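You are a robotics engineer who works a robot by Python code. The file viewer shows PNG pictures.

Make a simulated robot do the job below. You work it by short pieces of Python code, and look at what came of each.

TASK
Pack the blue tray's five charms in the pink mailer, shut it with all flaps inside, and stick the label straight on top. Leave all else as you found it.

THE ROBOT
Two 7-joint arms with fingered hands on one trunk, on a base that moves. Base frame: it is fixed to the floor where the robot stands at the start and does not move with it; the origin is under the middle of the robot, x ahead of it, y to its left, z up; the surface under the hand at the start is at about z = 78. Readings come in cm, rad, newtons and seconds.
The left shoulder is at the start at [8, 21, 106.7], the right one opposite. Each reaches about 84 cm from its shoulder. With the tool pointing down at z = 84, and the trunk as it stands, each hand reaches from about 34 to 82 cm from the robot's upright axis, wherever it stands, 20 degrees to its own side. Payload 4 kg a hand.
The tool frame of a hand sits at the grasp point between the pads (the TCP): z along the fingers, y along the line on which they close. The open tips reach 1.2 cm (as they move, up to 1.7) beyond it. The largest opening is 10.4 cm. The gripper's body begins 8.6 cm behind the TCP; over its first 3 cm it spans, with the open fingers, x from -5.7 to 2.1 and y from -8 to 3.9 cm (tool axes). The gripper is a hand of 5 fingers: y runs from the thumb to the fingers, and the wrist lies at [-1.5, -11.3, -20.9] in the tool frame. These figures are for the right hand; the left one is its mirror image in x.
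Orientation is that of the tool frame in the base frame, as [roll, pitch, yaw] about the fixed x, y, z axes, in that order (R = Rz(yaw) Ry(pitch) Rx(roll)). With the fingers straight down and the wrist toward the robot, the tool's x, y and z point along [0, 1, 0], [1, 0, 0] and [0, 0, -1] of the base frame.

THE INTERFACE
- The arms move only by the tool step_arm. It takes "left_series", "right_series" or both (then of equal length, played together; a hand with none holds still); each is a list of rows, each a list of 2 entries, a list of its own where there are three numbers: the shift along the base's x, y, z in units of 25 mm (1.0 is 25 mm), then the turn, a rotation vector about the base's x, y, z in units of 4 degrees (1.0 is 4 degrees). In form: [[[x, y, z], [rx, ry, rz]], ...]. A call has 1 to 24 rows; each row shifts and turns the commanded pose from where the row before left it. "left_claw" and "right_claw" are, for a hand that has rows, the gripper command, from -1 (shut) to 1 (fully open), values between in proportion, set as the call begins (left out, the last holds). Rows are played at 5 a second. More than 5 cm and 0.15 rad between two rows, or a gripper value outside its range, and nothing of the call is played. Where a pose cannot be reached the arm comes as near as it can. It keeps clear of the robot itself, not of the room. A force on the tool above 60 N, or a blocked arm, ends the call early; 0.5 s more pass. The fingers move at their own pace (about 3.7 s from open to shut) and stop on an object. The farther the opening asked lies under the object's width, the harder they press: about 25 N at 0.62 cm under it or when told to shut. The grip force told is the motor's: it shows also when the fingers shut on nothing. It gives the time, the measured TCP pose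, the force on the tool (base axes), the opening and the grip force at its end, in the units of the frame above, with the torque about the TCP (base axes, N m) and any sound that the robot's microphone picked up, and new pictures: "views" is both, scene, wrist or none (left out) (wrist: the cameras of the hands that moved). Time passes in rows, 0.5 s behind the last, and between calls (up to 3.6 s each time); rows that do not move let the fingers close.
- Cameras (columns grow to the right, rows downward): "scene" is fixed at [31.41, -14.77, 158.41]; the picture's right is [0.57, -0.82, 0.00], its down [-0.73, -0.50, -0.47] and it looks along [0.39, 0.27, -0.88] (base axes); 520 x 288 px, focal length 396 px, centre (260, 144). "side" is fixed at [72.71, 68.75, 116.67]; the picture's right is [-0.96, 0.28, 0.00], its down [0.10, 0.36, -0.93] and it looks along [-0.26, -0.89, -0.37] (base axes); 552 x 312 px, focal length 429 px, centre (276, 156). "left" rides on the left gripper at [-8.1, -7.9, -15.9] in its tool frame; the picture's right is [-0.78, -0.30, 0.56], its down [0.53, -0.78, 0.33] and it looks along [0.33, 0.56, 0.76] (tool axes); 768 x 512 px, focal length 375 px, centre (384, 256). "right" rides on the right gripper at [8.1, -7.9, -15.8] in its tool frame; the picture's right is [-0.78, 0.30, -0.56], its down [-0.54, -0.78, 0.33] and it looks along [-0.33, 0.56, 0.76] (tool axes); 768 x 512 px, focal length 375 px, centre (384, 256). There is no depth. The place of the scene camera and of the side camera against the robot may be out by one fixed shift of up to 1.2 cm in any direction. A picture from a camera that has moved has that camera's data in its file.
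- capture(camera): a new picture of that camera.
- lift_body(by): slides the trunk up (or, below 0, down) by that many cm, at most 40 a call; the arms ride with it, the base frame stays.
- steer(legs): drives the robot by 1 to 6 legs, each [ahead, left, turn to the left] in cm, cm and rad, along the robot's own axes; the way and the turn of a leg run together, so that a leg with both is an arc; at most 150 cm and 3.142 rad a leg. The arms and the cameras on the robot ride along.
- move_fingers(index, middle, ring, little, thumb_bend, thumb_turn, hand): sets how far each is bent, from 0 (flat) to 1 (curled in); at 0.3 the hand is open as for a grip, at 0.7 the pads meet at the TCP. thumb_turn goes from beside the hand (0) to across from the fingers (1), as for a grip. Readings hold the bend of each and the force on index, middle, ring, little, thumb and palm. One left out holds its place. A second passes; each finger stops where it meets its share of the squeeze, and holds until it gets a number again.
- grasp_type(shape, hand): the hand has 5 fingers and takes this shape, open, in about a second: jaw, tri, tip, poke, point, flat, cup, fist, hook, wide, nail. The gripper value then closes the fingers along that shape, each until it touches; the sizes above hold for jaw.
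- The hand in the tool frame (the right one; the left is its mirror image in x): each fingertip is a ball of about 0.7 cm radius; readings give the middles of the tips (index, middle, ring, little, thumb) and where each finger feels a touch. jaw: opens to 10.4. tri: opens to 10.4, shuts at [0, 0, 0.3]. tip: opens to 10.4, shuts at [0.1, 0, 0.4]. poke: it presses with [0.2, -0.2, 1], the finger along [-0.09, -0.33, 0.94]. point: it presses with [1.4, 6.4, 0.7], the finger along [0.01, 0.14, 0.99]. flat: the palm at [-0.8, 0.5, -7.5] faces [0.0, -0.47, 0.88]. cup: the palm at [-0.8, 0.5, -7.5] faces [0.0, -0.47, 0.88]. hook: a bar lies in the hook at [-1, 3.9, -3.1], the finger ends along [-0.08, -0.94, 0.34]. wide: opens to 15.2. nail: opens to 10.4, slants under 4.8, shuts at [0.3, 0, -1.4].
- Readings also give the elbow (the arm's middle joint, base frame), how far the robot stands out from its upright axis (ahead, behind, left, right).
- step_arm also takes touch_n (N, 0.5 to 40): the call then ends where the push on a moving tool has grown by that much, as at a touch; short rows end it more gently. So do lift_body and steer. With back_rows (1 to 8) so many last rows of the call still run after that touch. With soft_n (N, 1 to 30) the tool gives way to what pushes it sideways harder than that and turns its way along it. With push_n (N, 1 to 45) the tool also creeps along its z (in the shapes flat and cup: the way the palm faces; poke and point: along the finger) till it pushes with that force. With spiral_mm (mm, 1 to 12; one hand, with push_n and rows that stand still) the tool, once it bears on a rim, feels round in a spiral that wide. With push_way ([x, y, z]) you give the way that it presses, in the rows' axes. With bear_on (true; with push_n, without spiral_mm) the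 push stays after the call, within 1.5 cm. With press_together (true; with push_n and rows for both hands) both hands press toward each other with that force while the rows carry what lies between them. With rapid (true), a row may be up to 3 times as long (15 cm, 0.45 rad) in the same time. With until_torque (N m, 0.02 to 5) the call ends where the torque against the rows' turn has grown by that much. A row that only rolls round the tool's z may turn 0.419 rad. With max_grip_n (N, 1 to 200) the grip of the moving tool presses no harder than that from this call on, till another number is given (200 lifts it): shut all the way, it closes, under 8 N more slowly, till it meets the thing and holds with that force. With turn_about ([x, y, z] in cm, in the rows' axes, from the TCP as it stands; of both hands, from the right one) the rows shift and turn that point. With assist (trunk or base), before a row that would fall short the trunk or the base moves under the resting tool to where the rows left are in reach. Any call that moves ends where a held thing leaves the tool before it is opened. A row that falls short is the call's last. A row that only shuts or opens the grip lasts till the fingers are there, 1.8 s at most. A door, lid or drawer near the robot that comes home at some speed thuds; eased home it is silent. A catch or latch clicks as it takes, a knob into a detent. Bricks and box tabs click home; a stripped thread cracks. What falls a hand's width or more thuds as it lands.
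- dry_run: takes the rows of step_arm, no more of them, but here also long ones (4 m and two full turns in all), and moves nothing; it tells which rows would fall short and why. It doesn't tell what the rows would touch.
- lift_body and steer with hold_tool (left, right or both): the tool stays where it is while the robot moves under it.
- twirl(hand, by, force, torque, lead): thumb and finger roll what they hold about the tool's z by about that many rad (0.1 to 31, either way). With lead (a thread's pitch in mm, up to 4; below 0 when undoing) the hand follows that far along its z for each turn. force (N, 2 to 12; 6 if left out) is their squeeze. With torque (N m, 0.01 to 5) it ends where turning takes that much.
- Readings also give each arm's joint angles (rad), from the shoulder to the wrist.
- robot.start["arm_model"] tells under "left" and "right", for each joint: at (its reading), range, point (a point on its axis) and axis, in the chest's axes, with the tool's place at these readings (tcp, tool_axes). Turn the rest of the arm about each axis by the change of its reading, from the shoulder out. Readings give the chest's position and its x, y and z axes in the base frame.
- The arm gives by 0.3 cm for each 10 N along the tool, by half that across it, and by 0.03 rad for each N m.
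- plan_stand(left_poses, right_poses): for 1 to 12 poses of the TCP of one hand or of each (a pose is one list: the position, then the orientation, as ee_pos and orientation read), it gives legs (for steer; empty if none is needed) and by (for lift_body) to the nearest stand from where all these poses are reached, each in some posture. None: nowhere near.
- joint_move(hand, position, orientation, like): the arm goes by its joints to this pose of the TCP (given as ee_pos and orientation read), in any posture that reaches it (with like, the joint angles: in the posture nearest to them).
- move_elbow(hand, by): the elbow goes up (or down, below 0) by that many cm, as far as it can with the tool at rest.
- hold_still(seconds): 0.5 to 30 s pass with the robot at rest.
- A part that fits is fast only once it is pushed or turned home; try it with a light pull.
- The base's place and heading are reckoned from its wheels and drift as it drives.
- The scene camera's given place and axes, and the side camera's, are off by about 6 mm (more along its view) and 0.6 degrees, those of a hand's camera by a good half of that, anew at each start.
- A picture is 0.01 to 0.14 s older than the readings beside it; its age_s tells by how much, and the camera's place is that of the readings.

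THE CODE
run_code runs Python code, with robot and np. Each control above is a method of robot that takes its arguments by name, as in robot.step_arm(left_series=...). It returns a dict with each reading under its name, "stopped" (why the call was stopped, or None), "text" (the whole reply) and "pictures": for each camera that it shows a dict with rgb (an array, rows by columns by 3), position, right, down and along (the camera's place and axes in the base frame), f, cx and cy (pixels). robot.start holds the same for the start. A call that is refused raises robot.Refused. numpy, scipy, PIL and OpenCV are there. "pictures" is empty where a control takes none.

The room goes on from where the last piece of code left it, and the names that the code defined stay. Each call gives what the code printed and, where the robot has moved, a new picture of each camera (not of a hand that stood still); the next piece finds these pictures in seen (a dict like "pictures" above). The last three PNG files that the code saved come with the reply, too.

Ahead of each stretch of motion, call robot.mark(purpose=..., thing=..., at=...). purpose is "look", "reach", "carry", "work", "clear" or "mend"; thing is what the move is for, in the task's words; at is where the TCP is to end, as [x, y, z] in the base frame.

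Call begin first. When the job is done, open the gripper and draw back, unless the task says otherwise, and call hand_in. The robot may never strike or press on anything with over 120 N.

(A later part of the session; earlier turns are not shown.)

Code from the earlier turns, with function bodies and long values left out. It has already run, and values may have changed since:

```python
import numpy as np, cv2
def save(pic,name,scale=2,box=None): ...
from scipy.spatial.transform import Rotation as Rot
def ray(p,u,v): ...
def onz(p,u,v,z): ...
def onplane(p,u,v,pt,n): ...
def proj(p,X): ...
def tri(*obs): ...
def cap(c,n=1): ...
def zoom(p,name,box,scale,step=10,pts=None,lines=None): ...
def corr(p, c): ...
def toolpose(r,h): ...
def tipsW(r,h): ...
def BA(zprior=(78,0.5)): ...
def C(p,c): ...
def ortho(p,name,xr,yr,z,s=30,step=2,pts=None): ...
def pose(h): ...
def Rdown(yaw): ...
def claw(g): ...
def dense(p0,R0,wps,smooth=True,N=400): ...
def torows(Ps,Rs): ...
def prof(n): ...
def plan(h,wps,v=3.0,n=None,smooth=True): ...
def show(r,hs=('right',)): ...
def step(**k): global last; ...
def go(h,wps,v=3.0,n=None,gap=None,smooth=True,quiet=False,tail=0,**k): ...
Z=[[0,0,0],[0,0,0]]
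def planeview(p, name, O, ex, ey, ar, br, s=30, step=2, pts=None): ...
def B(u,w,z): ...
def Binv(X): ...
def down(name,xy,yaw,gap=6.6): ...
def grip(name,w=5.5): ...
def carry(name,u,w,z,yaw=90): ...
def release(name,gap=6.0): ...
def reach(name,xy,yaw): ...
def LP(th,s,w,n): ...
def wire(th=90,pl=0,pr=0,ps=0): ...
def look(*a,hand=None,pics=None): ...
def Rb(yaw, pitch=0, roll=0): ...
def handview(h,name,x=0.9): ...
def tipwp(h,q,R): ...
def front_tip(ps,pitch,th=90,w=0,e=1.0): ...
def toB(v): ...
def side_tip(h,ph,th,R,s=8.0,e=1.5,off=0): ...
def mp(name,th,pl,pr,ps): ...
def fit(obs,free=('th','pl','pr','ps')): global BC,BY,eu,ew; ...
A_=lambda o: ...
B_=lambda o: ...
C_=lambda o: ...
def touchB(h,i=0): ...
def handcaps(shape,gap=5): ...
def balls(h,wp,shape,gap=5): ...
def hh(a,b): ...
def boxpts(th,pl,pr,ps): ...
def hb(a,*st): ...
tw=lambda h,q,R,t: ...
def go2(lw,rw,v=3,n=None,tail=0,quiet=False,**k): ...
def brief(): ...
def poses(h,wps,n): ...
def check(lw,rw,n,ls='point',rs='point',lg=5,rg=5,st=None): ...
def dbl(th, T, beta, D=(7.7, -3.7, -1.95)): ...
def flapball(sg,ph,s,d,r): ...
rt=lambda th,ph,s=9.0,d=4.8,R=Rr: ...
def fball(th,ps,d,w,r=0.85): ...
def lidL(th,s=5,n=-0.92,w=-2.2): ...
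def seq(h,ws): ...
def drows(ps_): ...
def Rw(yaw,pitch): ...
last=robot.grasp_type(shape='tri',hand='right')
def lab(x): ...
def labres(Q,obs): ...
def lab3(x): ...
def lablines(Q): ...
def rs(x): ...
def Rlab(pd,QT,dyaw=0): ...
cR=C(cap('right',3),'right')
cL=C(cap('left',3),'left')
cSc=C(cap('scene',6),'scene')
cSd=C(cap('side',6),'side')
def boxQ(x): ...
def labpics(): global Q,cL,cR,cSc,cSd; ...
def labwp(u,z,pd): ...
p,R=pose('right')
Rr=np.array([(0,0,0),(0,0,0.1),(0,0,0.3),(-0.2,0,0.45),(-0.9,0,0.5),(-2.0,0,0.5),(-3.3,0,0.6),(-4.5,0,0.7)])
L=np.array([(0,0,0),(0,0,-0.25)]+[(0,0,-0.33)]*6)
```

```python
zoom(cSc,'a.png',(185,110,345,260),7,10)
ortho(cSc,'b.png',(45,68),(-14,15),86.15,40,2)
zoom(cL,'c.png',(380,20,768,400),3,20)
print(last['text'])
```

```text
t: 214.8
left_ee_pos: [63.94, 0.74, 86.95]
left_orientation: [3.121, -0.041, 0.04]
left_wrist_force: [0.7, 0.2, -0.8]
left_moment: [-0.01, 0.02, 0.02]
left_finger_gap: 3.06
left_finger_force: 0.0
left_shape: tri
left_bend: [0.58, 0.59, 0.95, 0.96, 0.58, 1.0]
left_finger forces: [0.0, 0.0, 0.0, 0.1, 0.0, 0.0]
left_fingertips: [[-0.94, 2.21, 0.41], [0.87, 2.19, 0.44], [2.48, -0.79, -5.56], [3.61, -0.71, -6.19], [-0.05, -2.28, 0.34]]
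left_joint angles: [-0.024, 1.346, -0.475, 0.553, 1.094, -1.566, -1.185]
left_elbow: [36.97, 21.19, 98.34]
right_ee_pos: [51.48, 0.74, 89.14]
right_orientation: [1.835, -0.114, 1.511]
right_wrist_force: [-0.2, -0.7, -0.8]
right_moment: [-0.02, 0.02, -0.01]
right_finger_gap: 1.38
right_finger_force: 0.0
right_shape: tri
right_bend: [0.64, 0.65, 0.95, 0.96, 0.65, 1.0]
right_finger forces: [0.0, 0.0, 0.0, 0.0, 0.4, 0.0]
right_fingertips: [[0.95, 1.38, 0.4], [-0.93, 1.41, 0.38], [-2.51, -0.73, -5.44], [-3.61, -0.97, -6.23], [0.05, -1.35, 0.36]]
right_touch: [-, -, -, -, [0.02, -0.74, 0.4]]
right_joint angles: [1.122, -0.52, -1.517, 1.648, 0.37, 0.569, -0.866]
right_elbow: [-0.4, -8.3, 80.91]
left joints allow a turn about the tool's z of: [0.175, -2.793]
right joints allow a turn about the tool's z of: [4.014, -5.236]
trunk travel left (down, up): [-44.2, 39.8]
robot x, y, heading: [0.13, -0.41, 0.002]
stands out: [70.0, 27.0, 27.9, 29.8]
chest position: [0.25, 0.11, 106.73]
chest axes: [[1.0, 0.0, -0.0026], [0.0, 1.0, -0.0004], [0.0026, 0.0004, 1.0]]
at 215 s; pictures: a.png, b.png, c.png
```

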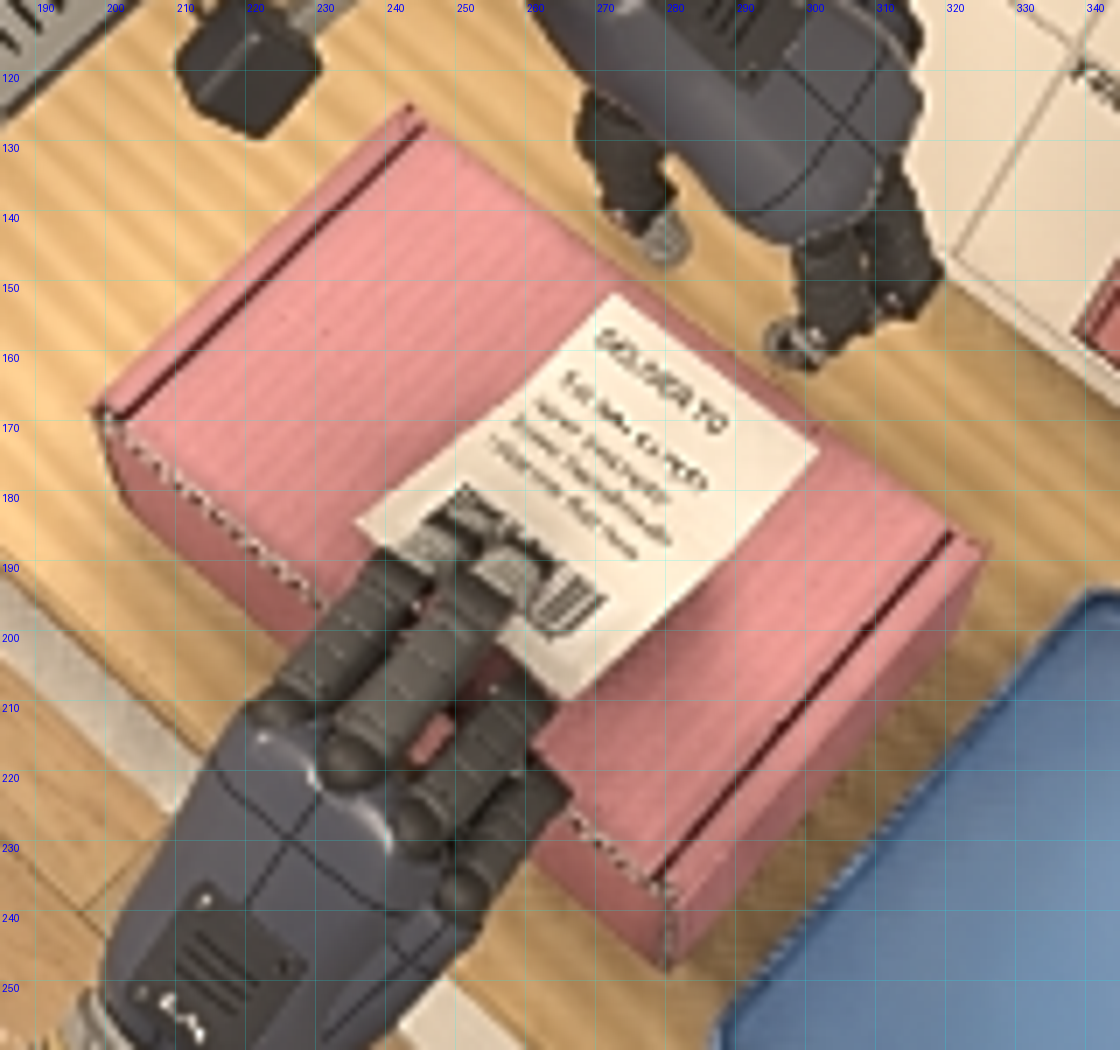

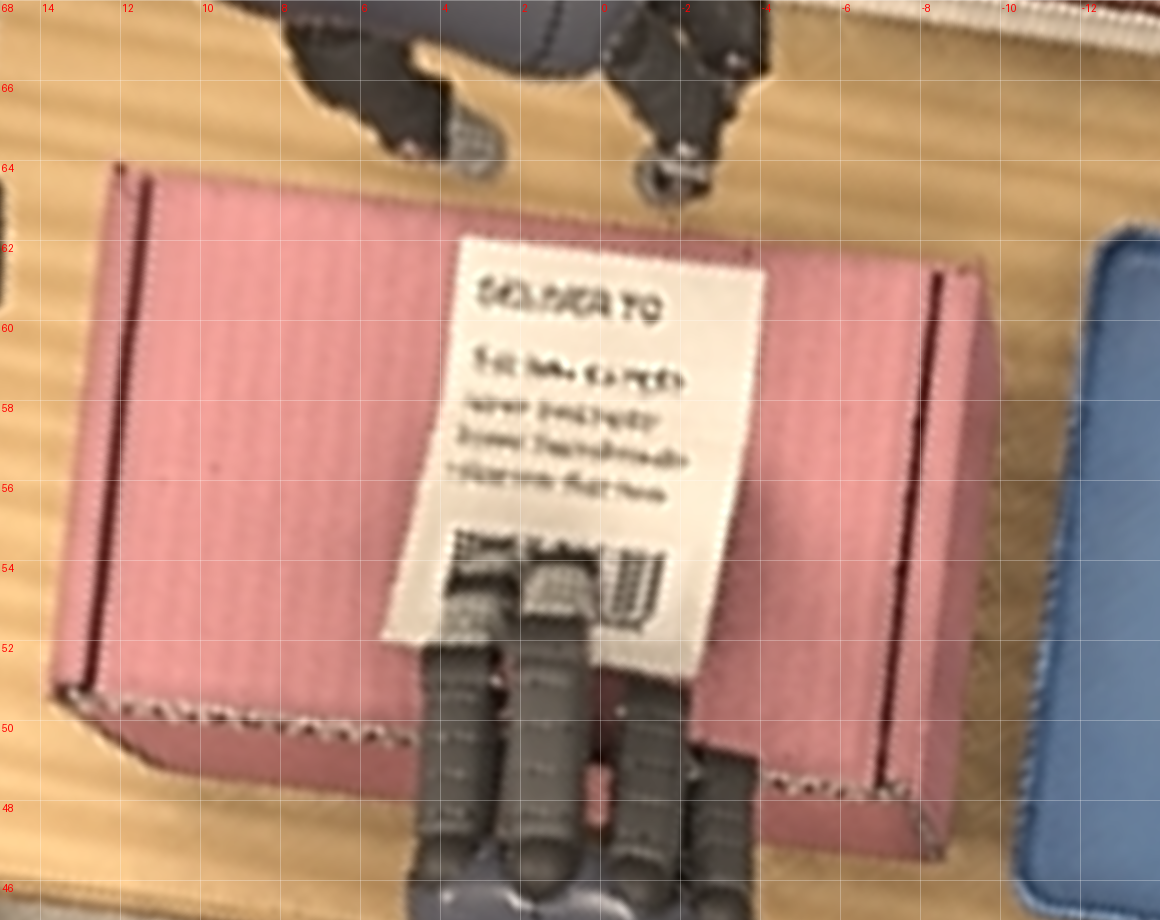

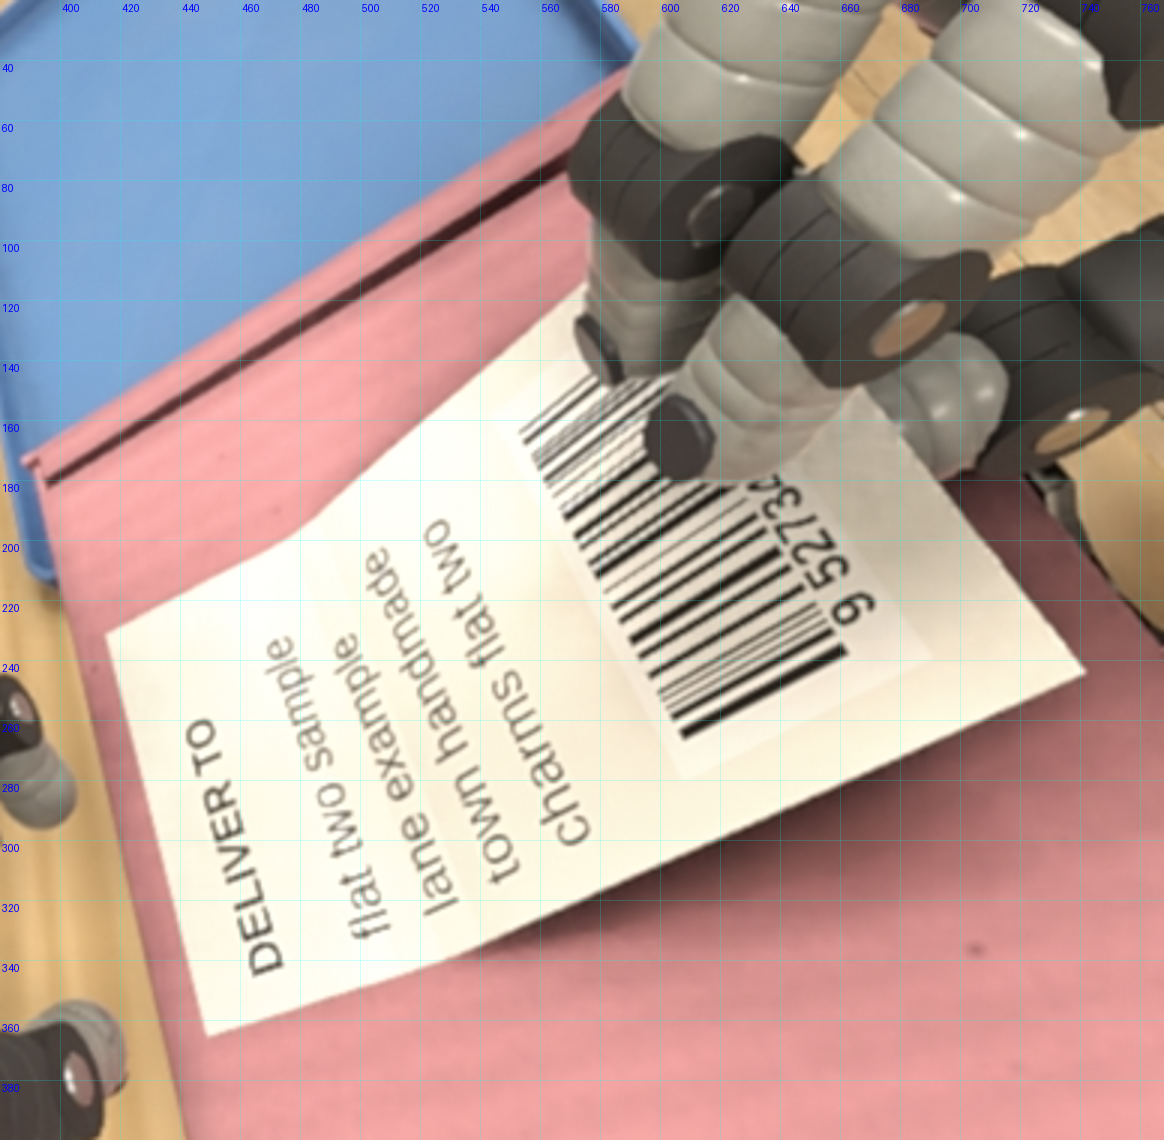

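```python
BC=np.array([56.05,2.24,0]);BY=-6.5;eu=B(1,0,0)-BC;ew=B(0,1,0)-BC
X,e=tri((cL,742,244),(cR,294.3,305),(cSc,235.6,184.4));print('NL',Binv(X),e)
print('FL',Binv(onz(cL,449,365.5,86.25)),'FR',Binv(onz(cL,415,231,86.25)),'BL',Binv(onz(cL,531,339,86.1)))
brief()
RL=Rot.from_euler('z',BY+0.1,degrees=True)*Rot.from_euler('y',-2.3,degrees=True)*Rot.from_euler('x',-1.0,degrees=True)*Rot.from_euler('z',-88,degrees=True)*Rdown(0)
for u in(0.6,0,-0.5):
    A=balls('left',(B(u,-1.9,87.2),RL),'tri',3);Bq=balls('right',pose('right'),'tri',1.4);print(u,hh(A,Bq))
```

```text
NL [-5.16  2.   88.8 ] [[-7.3, -0.7], [-0.6, -0.7], [-0.7, 0.3]]
FL [ 5.71  2.05 86.25] FR [ 5.69 -5.68 86.25] BL [ 1.79  2.06 86.1 ]
t 214.8 stopped None
left idx [ 7.43 -2.93 86.55] thumb [ 7.63  1.64 86.56] F [ 0.67  0.28 -0.8 ] ff [0.0, 0.0, 0.0, 0.1, 0.0, 0.0] tip [-0.94, 2.21, 0.41] touch [] elbow [36.97, 21.19, 98.34]
right idx [-3.67 -1.16 90.47] thumb [-4.39 -1.8  87.76] F [-0.12 -0.72 -0.8 ] ff [0.0, 0.0, 0.0, 0.0, 0.4, 0.0] tip [0.95, 1.38, 0.4] touch [(4, array([-4.18, -1.88, 88.33]))] elbow [-0.4, -8.3, 80.91]
0.6 (np.float64(2.8), [-0.9, 3.5, -1.5], [-0.9, 1.4, 0.4])
0 (np.float64(2.4), [-0.9, 3.5, -1.5], [-0.9, 1.4, 0.4])
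-0.5 (np.float64(2.0), [-0.1, -3.0, -2.8], [0.9, 1.4, 0.4])
at 215 s; pictures: none, as the robot has not moved
```

```python
p,R=pose('left');pr,Rr_=pose('right')
lw=[(B(6.8,-0.9,88.3),RL),(B(3.0,-1.6,88.8),RL),(B(0.6,-1.85,88.5),RL),(B(0.3,-1.85,87.5),RL)]
rw=[(pr+[0,0,-0.35],Rr_)]
robot.mark(purpose='work',thing='label',at=list(map(float,B(0.3,-1.85,87.1))))
go2(lw,rw,n=9)
step(left_series=[Z]*5,push_n=8,bear_on=True);brief();print(pose('left')[0])
labpics()
zoom(cR,'a.png',(120,220,440,440),4,0)
ortho(cL,'b.png',(46,65),(-11,15),86.1,45,2)
zoom(cSd,'c.png',(200,110,350,220),8,0)
```

```text
t 217.1 stopped None
left idx [-0.57 -4.02 87.12] thumb [ 0.16  0.5  87.14] F [ 0.22 -0.18  0.2 ] ff [0.0, 0.0, 0.0, 0.1, 0.0, 0.0] tip [-0.94, 2.21, 0.41] touch [] elbow [34.66, 22.99, 92.64]
right idx [-3.69 -0.92 90.22] thumb [-4.46 -1.56 87.38] F [ 0.22 -1.08  0.1 ] ff [0.0, 0.0, 0.0, 0.1, 0.6, 0.0] tip [0.95, 1.38, 0.4] touch [(4, array([-4.1 , -1.53, 88.08]))] elbow [-0.32, -8.45, 80.63]
t 218.6 stopped None
left idx [-0.53 -4.14 86.83] thumb [ 0.2   0.38 86.87] F [-0.35  0.41  4.35] ff [0.0, 0.0, 0.0, 0.1, 7.2, 0.0] tip [-0.94, 2.21, 0.41] touch [(4, array([-0.09,  0.65, 86.12]))] elbow [34.49, 23.09, 92.5]
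right idx [-3.66 -0.88 90.19] thumb [-4.43 -1.51 87.35] F [ 0.82 -0.38 -0.46] ff [0.0, 0.0, 0.1, 0.0, 0.1, 0.0] tip [0.95, 1.38, 0.4] touch [] elbow [-0.32, -8.45, 80.63]
  > left_still pressing with: 8
[56.15  0.32 87.24]
at 219 s; pictures: scene, right, left, side, a.png, b.png, c.png
```

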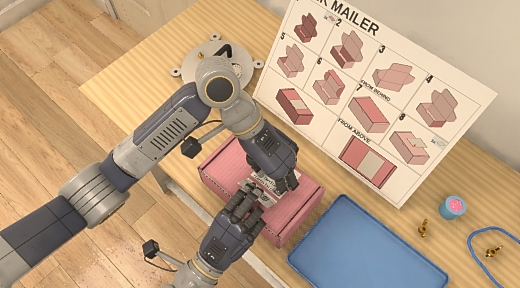

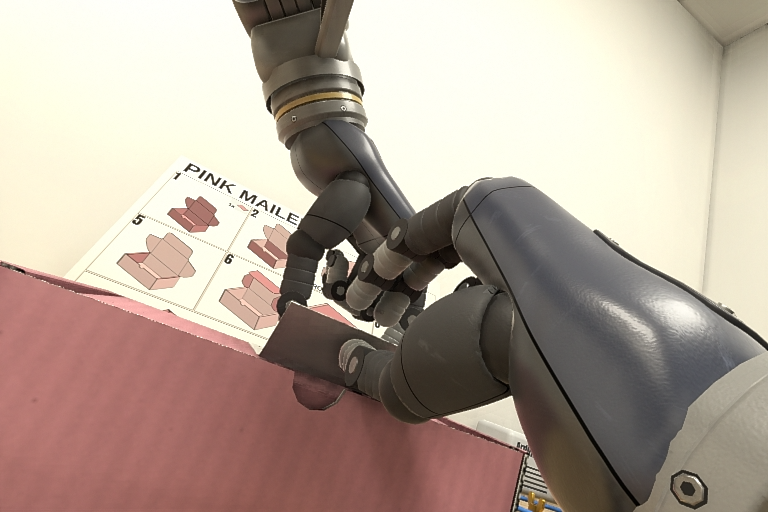

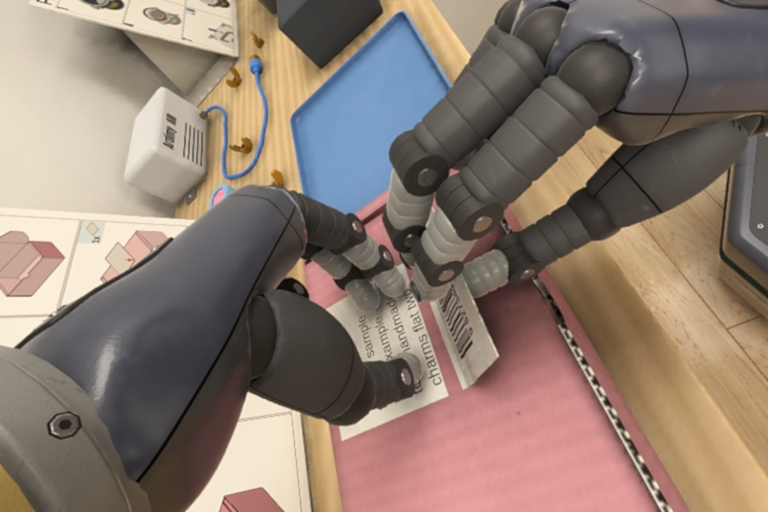

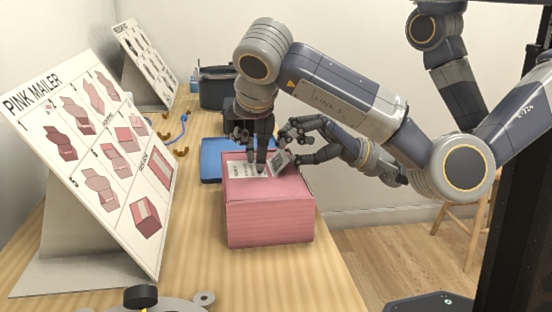

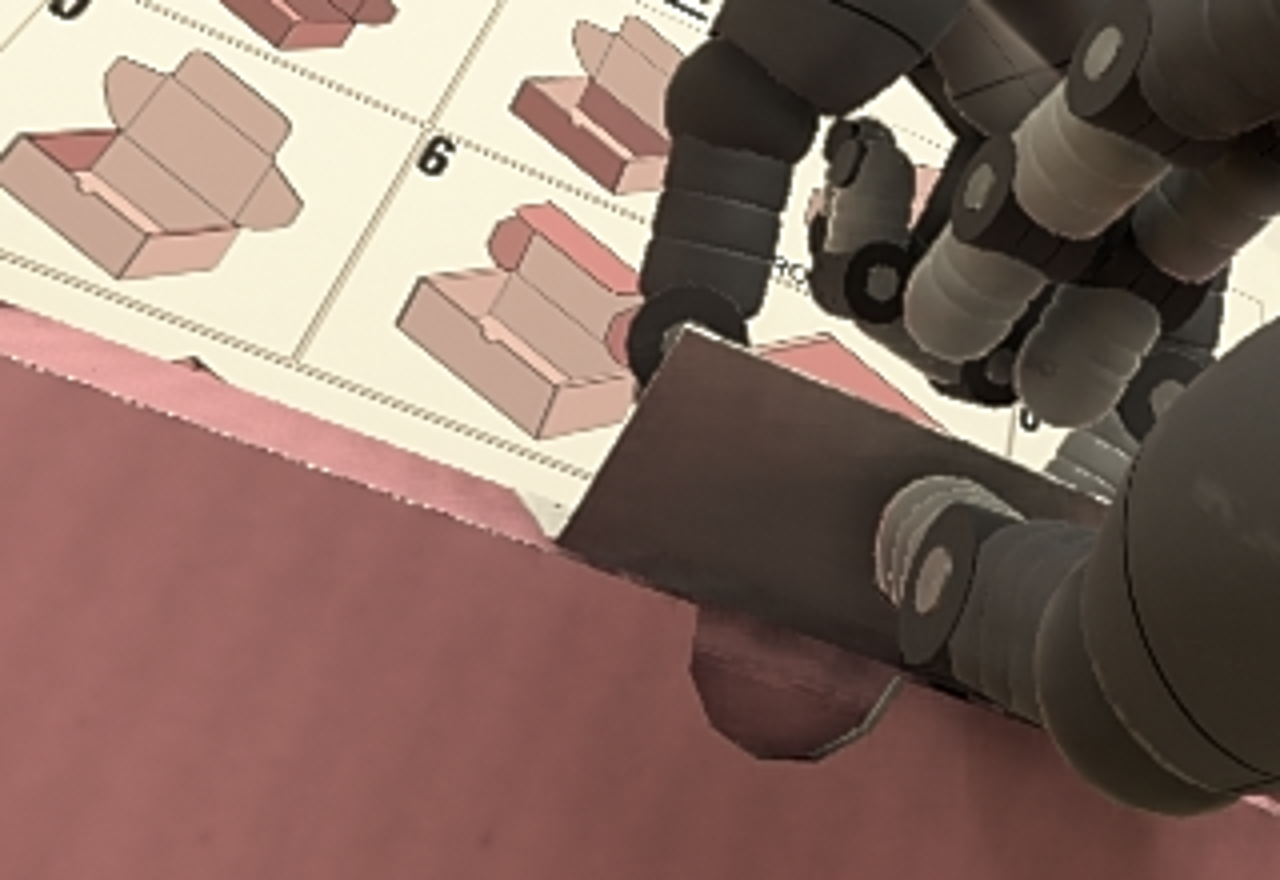

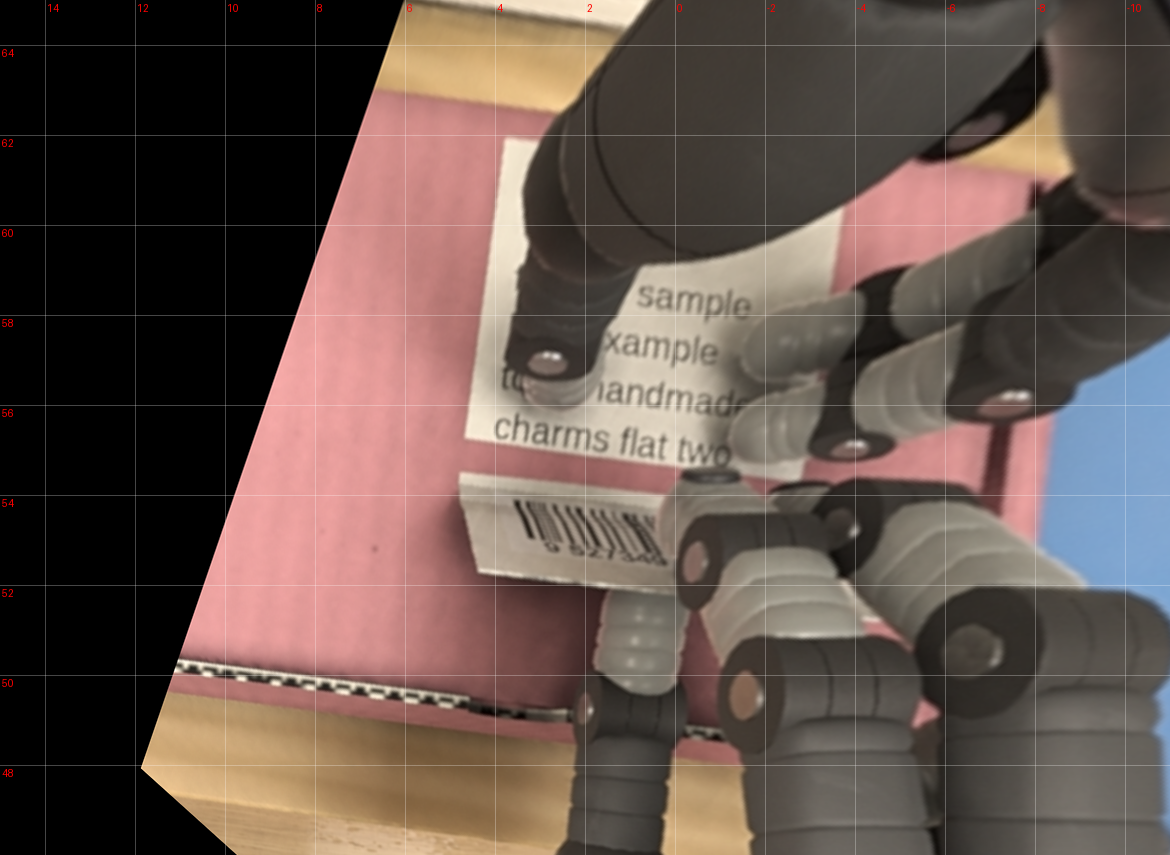

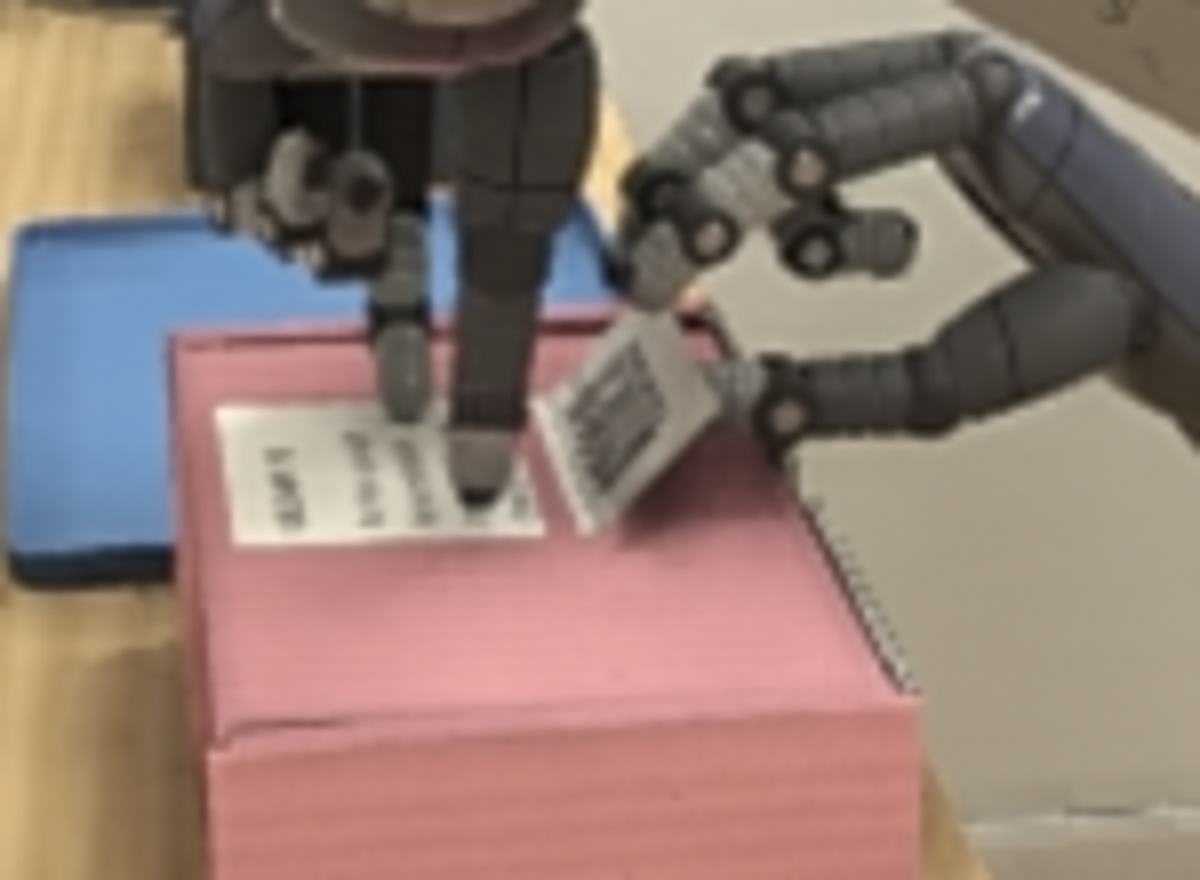

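```python
p,R=pose('right')
robot.mark(purpose='clear',thing='label',at=list(map(float,p-2.6*eu)))
Rr=[-d*eu+np.array([0,0,z]) for d,z in[(0,0),(0.3,0),(0.7,0),(1.2,0),(1.7,0),(2.2,0.05),(2.6,0.1)]]
step(right_series=drows(Rr),touch_n=3.5);brief();print(pose('left')[0])
labpics()
zoom(cR,'a.png',(120,220,440,440),4,0)
ortho(cL,'b.png',(46,65),(-11,15),86.1,45,2)
zoom(cSd,'c.png',(200,110,350,220),8,0)
```

```text
t 220.6 stopped None
left idx [-0.54 -4.18 86.79] thumb [ 0.2   0.34 86.84] F [-0.96  0.49  8.1 ] ff [0.0, 0.1, 0.0, 0.1, 8.4, 0.0] tip [-0.94, 2.21, 0.41] touch [(4, array([-0.1 ,  0.58, 85.96]))] elbow [34.5, 23.08, 92.8]
right idx [-6.35 -1.05 90.18] thumb [-7.15 -1.75 87.44] F [-0.25 -0.43  0.4 ] ff [0.1, 0.0, 0.0, 0.0, 0.0, 0.1] tip [0.95, 1.38, 0.4] touch [] elbow [-0.93, -11.62, 79.71]
  > left_still pressing with: 8
[56.14  0.28 87.21]
at 221 s; pictures: scene, right, side, a.png, b.png, c.png
```

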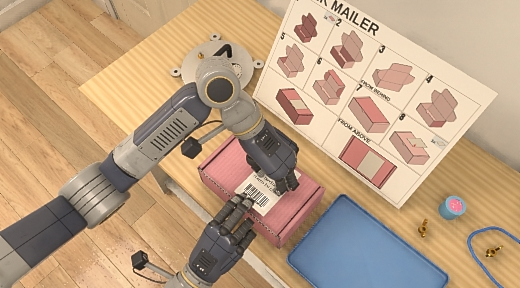

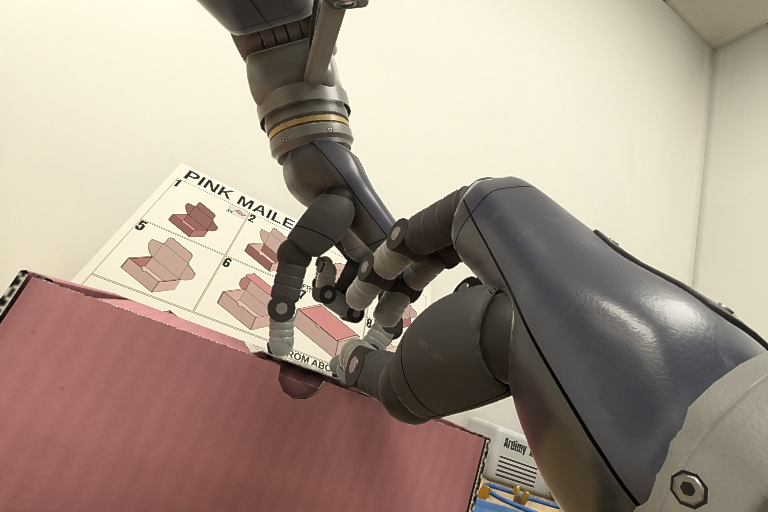

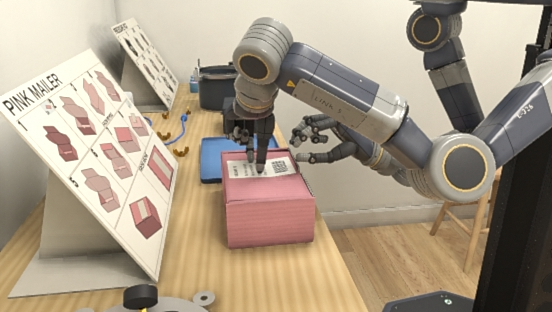

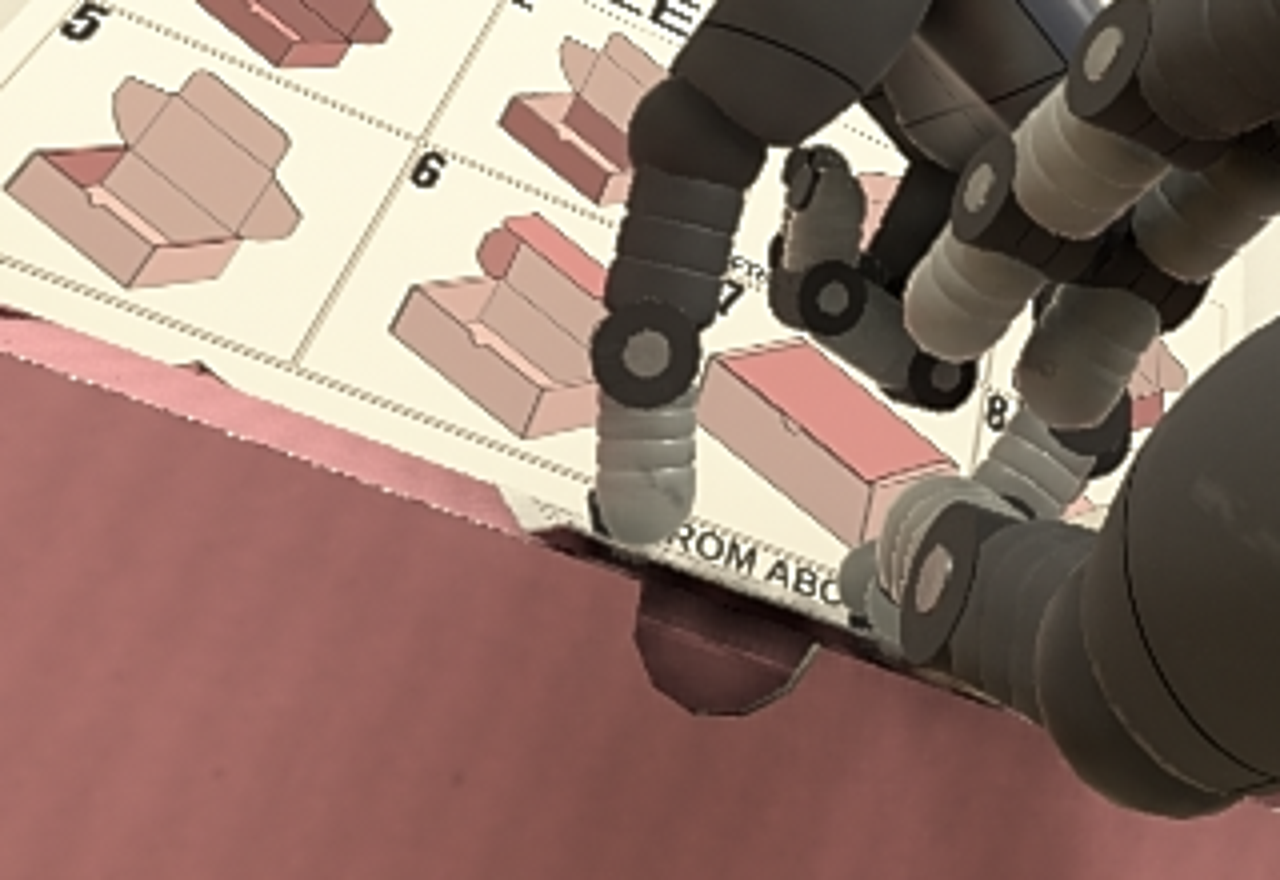

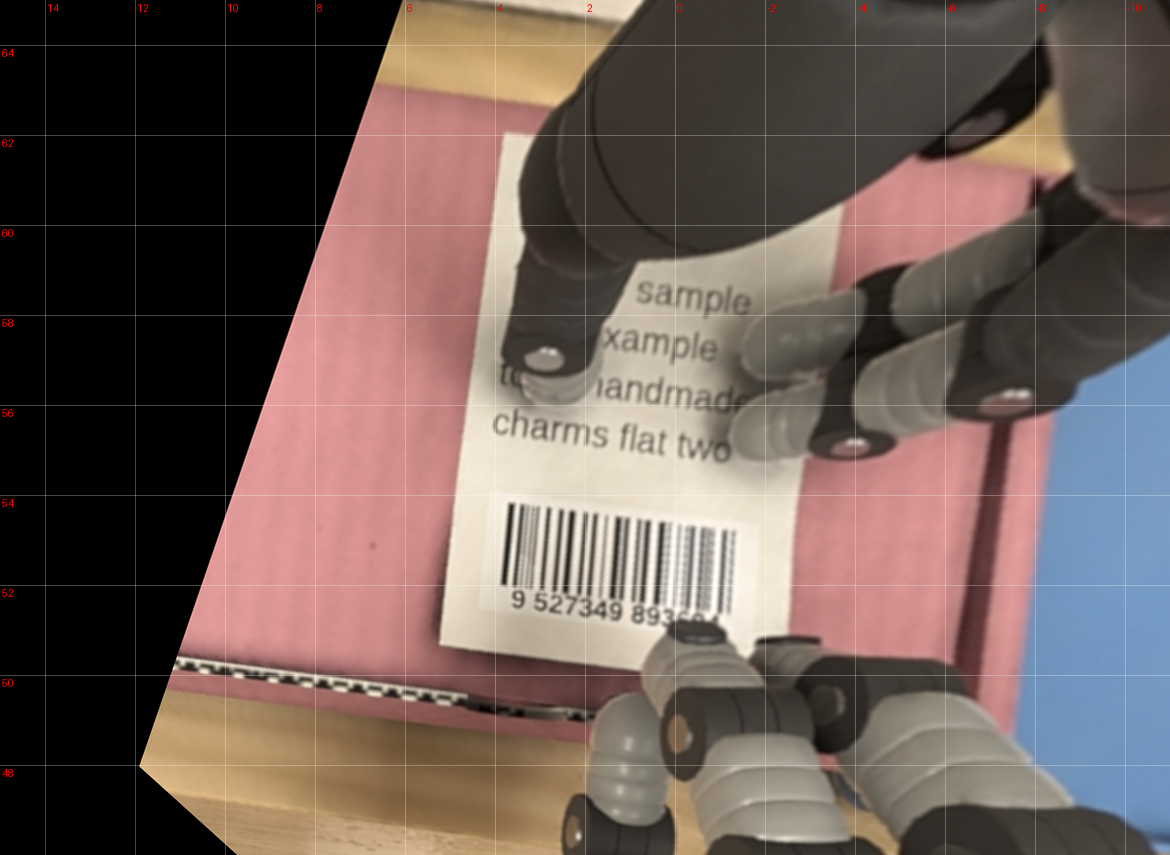

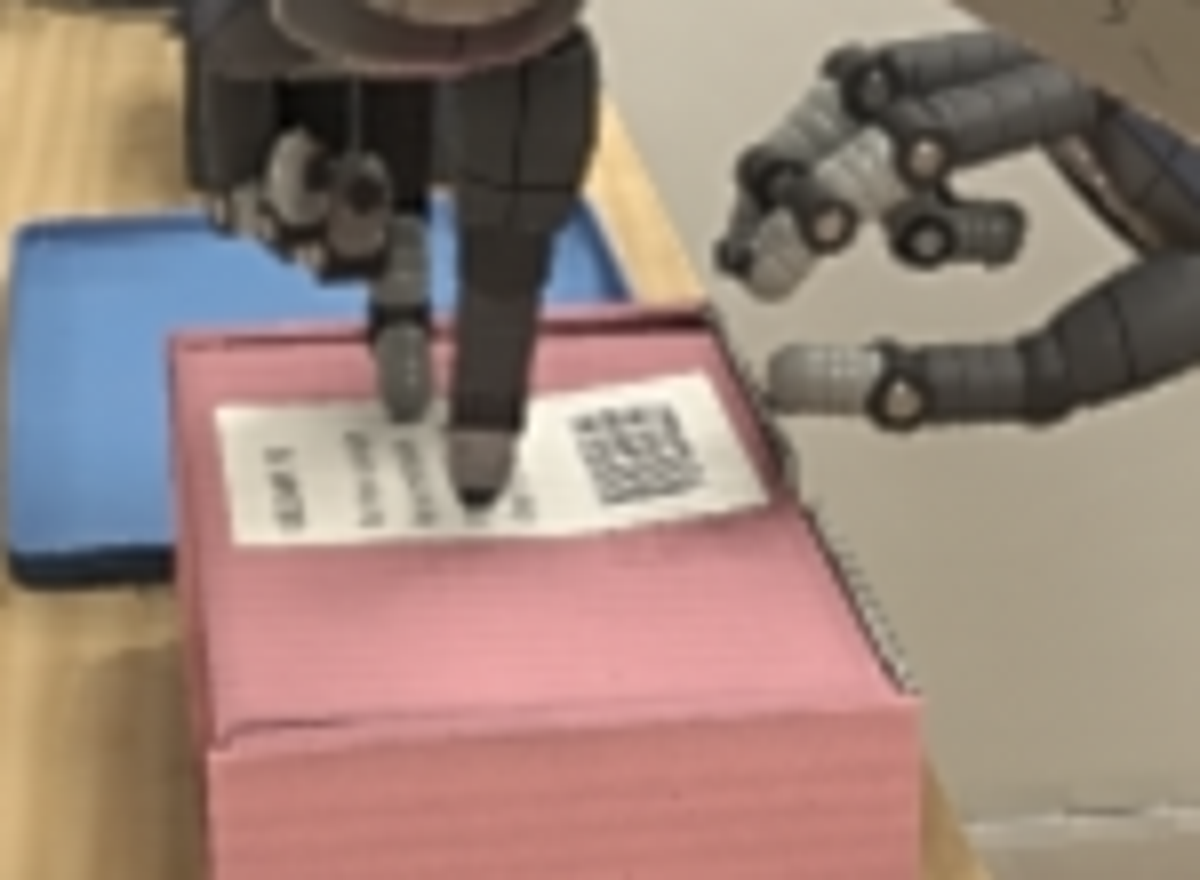

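```python
RL2=Rot.from_rotvec(np.radians(1.8)*eu)*RL
p,R=pose('left');pr,Rr_=pose('right')
lw=[(p+[-0.15,0,0.7],RL),(B(-2.0,-1.8,88.4),RL2),(B(-3.7,-1.8,88.1),RL2),(B(-3.85,-1.8,87.25),RL2)]
rw=[(pr+[-4,-0.8,1.0],Rr_),(np.array([40,-13,93]),Rw(0,65))]
check(lw,rw,5,ls='tri',rs='tri',lg=3,rg=2)
print(robot.dry_run(left_series=plan('left',lw,3,9),right_series=plan('right',rw,3,9))['text'])
robot.mark(purpose='work',thing='label',at=list(map(float,B(-3.85,-1.8,87.0))))
go2(lw,rw,n=9,right_claw=1,max_grip_n=200)
step(left_series=[Z]*7,push_n=7);brief();print(pose('left')[0])
labpics()
ortho(cL,'b.png',(46,65),(-11,15),86.0,45,2)
zoom(cSd,'c.png',(200,110,350,220),8,0)
```

```text
1 L {'lid': (0.4, [-0.0, -2.2, 0.3])} R {} hh 6.5 zmin 86.7 79.7
2 L {'lid': (0.9, [-0.0, -2.2, 0.3])} R {} hh 7.9 zmin 87.1 81.3
3 L {'lid': (1.0, [-0.9, 2.2, 0.4])} R {} hh 7.9 zmin 87.2 84.4
4 L {'lid': (0.6, [-0.9, 2.2, 0.4])} R {} hh 9.6 zmin 86.8 86.6
5 L {'lid': (-0.1, [-0.9, 2.2, 0.4]), 'F': (1.1, [-0.9, 2.2, 0.4]), 'wall': (1.2, [-0.9, 2.2, 0.4])} R {} hh 11.4 zmin 86.1 87.6
every row is in reach
left fingertips at the last pose, as now bent (base frame): [[51.1, -1.1, 86.3], [52.9, -1.3, 86.4], [54.5, 1.5, 92.5], [55.6, 1.5, 93.1], [52.3, 3.3, 86.5]]
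right fingertips at the last pose, as now bent (base frame): [[40.9, -12.1, 94.2], [40.9, -13.9, 94.2], [34.7, -15.5, 94.8], [34.0, -16.6, 94.9], [39.6, -13.0, 91.7]]
t 222.9 stopped None
left idx [-4.6  -3.93 86.51] thumb [-3.97  0.46 86.65] F [-0.87  0.6   5.4 ] ff [4.5, 0.1, 0.0, 0.0, 0.9, 0.0] tip [-0.83, 2.09, 0.43] touch [(0, array([-4.93, -4.07, 85.7 ])), (4, array([-4.39,  0.81, 85.76]))] elbow [32.67, 24.1, 89.86]
right idx [-11.74 -15.86  98.42] thumb [-16.8  -17.27  87.76] F [ 0.28  0.23 -0.3 ] ff [0.0, 0.0, 0.0, 0.1, 0.0, 0.0] tip [0.86, 5.84, 0.36] touch [] elbow [-13.55, -17.73, 86.35]
t 224.5 stopped None
left idx [-4.58 -3.97 86.61] thumb [-3.98  0.46 86.63] F [-1.37  0.06  6.52] ff [6.6, 0.1, 0.0, 0.1, 0.5, 0.0] tip [-0.79, 2.13, 0.32] touch [(0, array([-4.84, -3.96, 85.69])), (4, array([-4.32,  0.73, 85.76]))] elbow [32.8, 24.16, 90.13]
right idx [-11.74 -15.85  98.4 ] thumb [-16.8  -17.26  87.74] F [ 0.11  0.15 -0.28] ff [0.0, 0.0, 0.0, 0.1, 0.0, 0.0] tip [0.86, 5.84, 0.36] touch [] elbow [-13.57, -17.67, 86.05]
[52.    0.87 86.97]
at 225 s; pictures: scene, right, left, side, b.png, c.png
```

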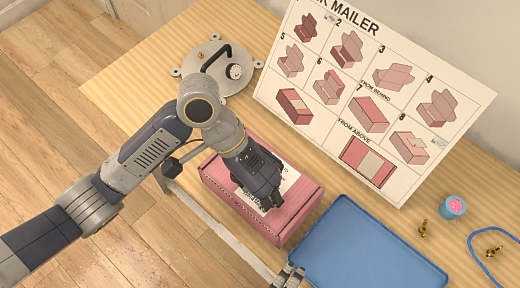

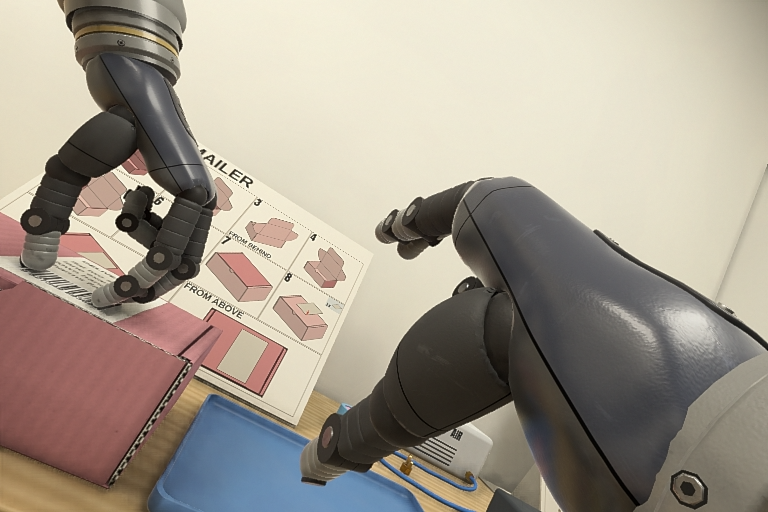

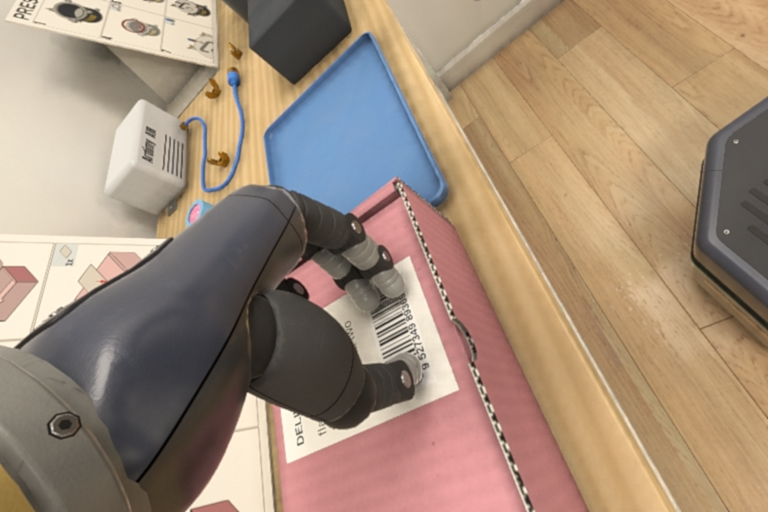

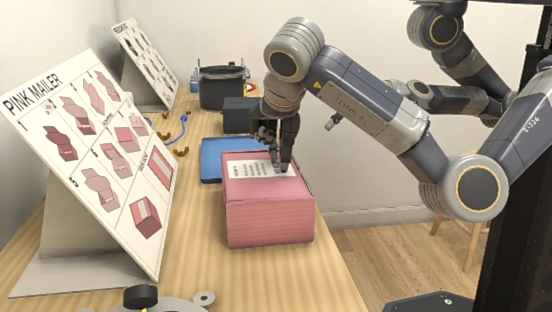

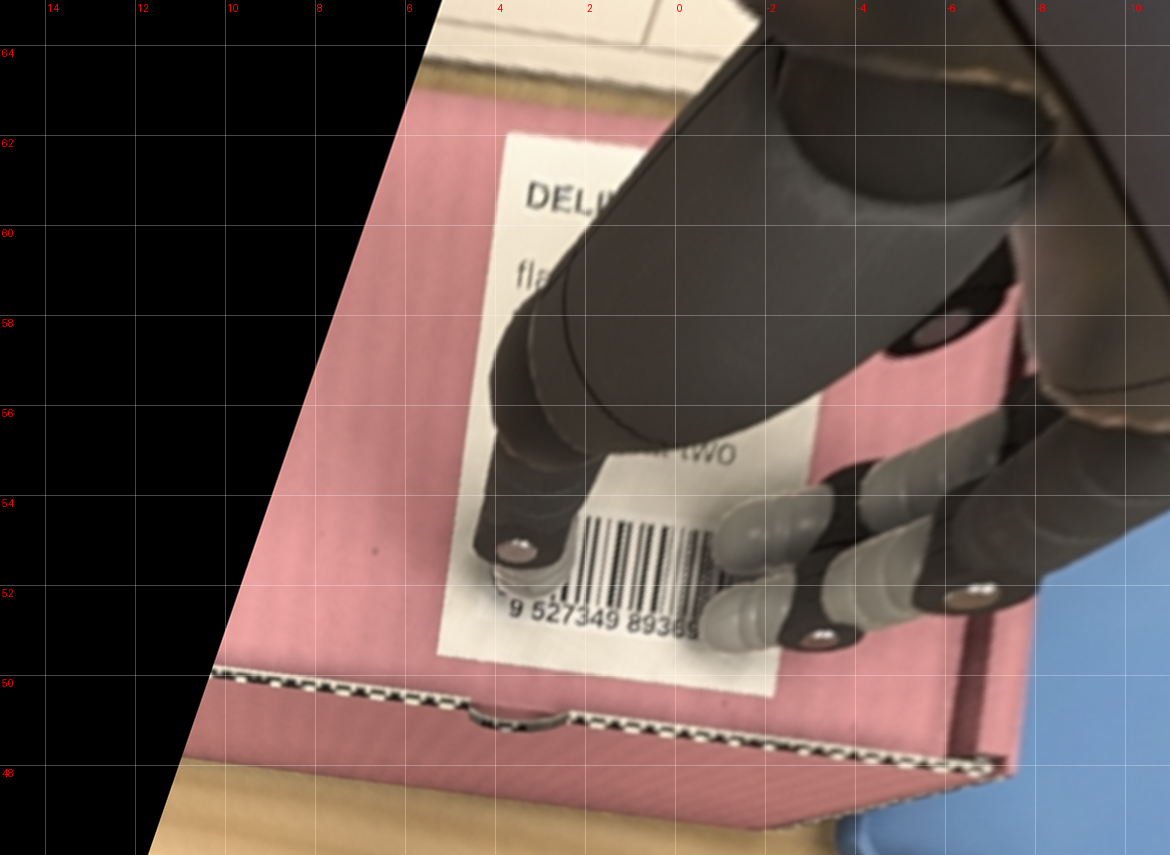

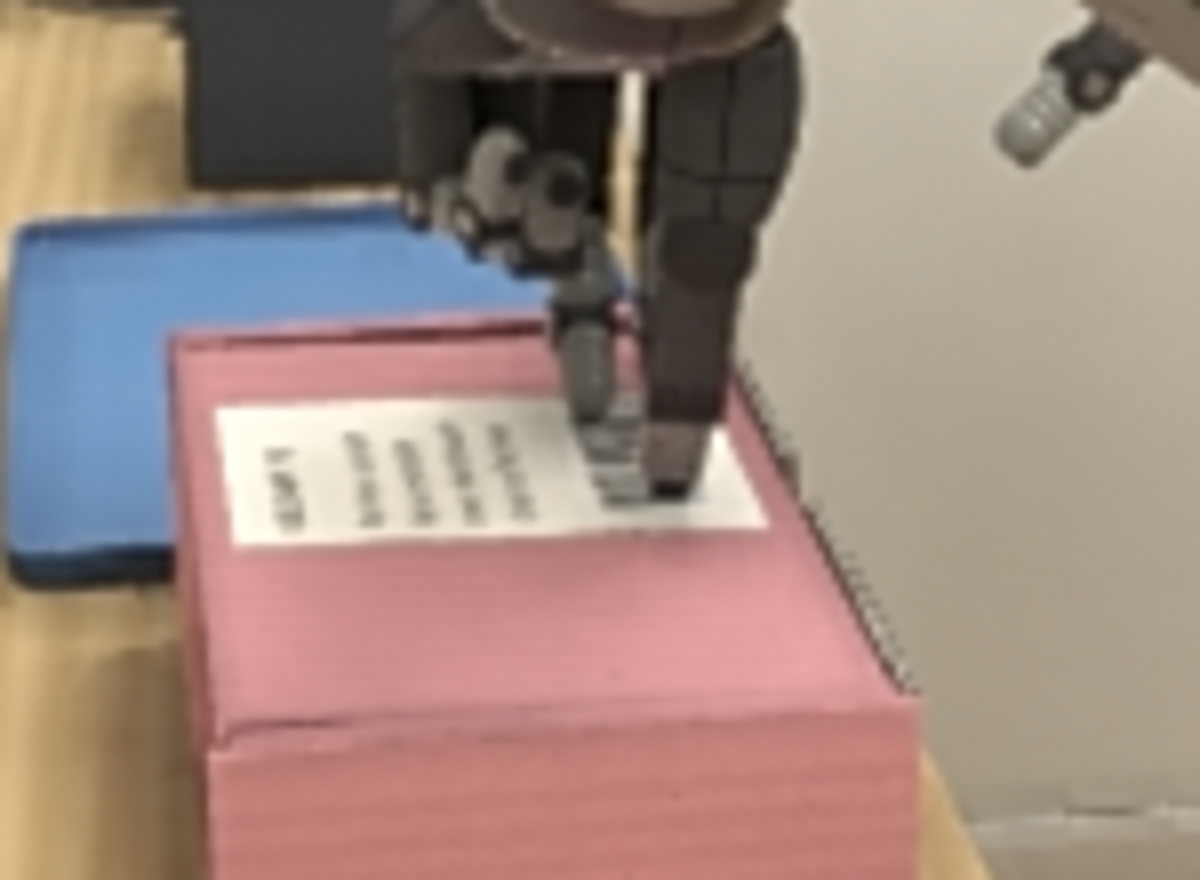

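```python
p,R=pose('left')
robot.mark(purpose='clear',thing='label',at=list(map(float,p+[0,0.8,3.0])))
step(left_series=drows([(0,0,0),(0,0,0.6),(0,0.2,1.7),(0,0.8,3.0)]));brief()
labpics()
zoom(cR,'a.png',(0,190,260,400),5,0)
zoom(cSd,'c.png',(200,110,350,260),7,0)
```

```text
t 225.6 stopped None
left idx [-4.53 -3.29 89.18] thumb [-3.92  1.2  89.32] F [-1.34  0.25 -0.5 ] ff [0.1, 0.0, 0.0, 0.1, 0.1, 0.0] tip [-0.82, 2.19, 0.41] touch [] elbow [33.55, 23.91, 90.98]
right idx [-11.69 -15.85  98.39] thumb [-16.75 -17.25  87.73] F [-1.08 -0.22  0.1 ] ff [0.1, 0.0, 0.0, 0.0, 0.0, 0.1] tip [0.86, 5.84, 0.36] touch [] elbow [-13.44, -17.7, 85.84]
at 226 s; pictures: scene, left, side, a.png, c.png
```

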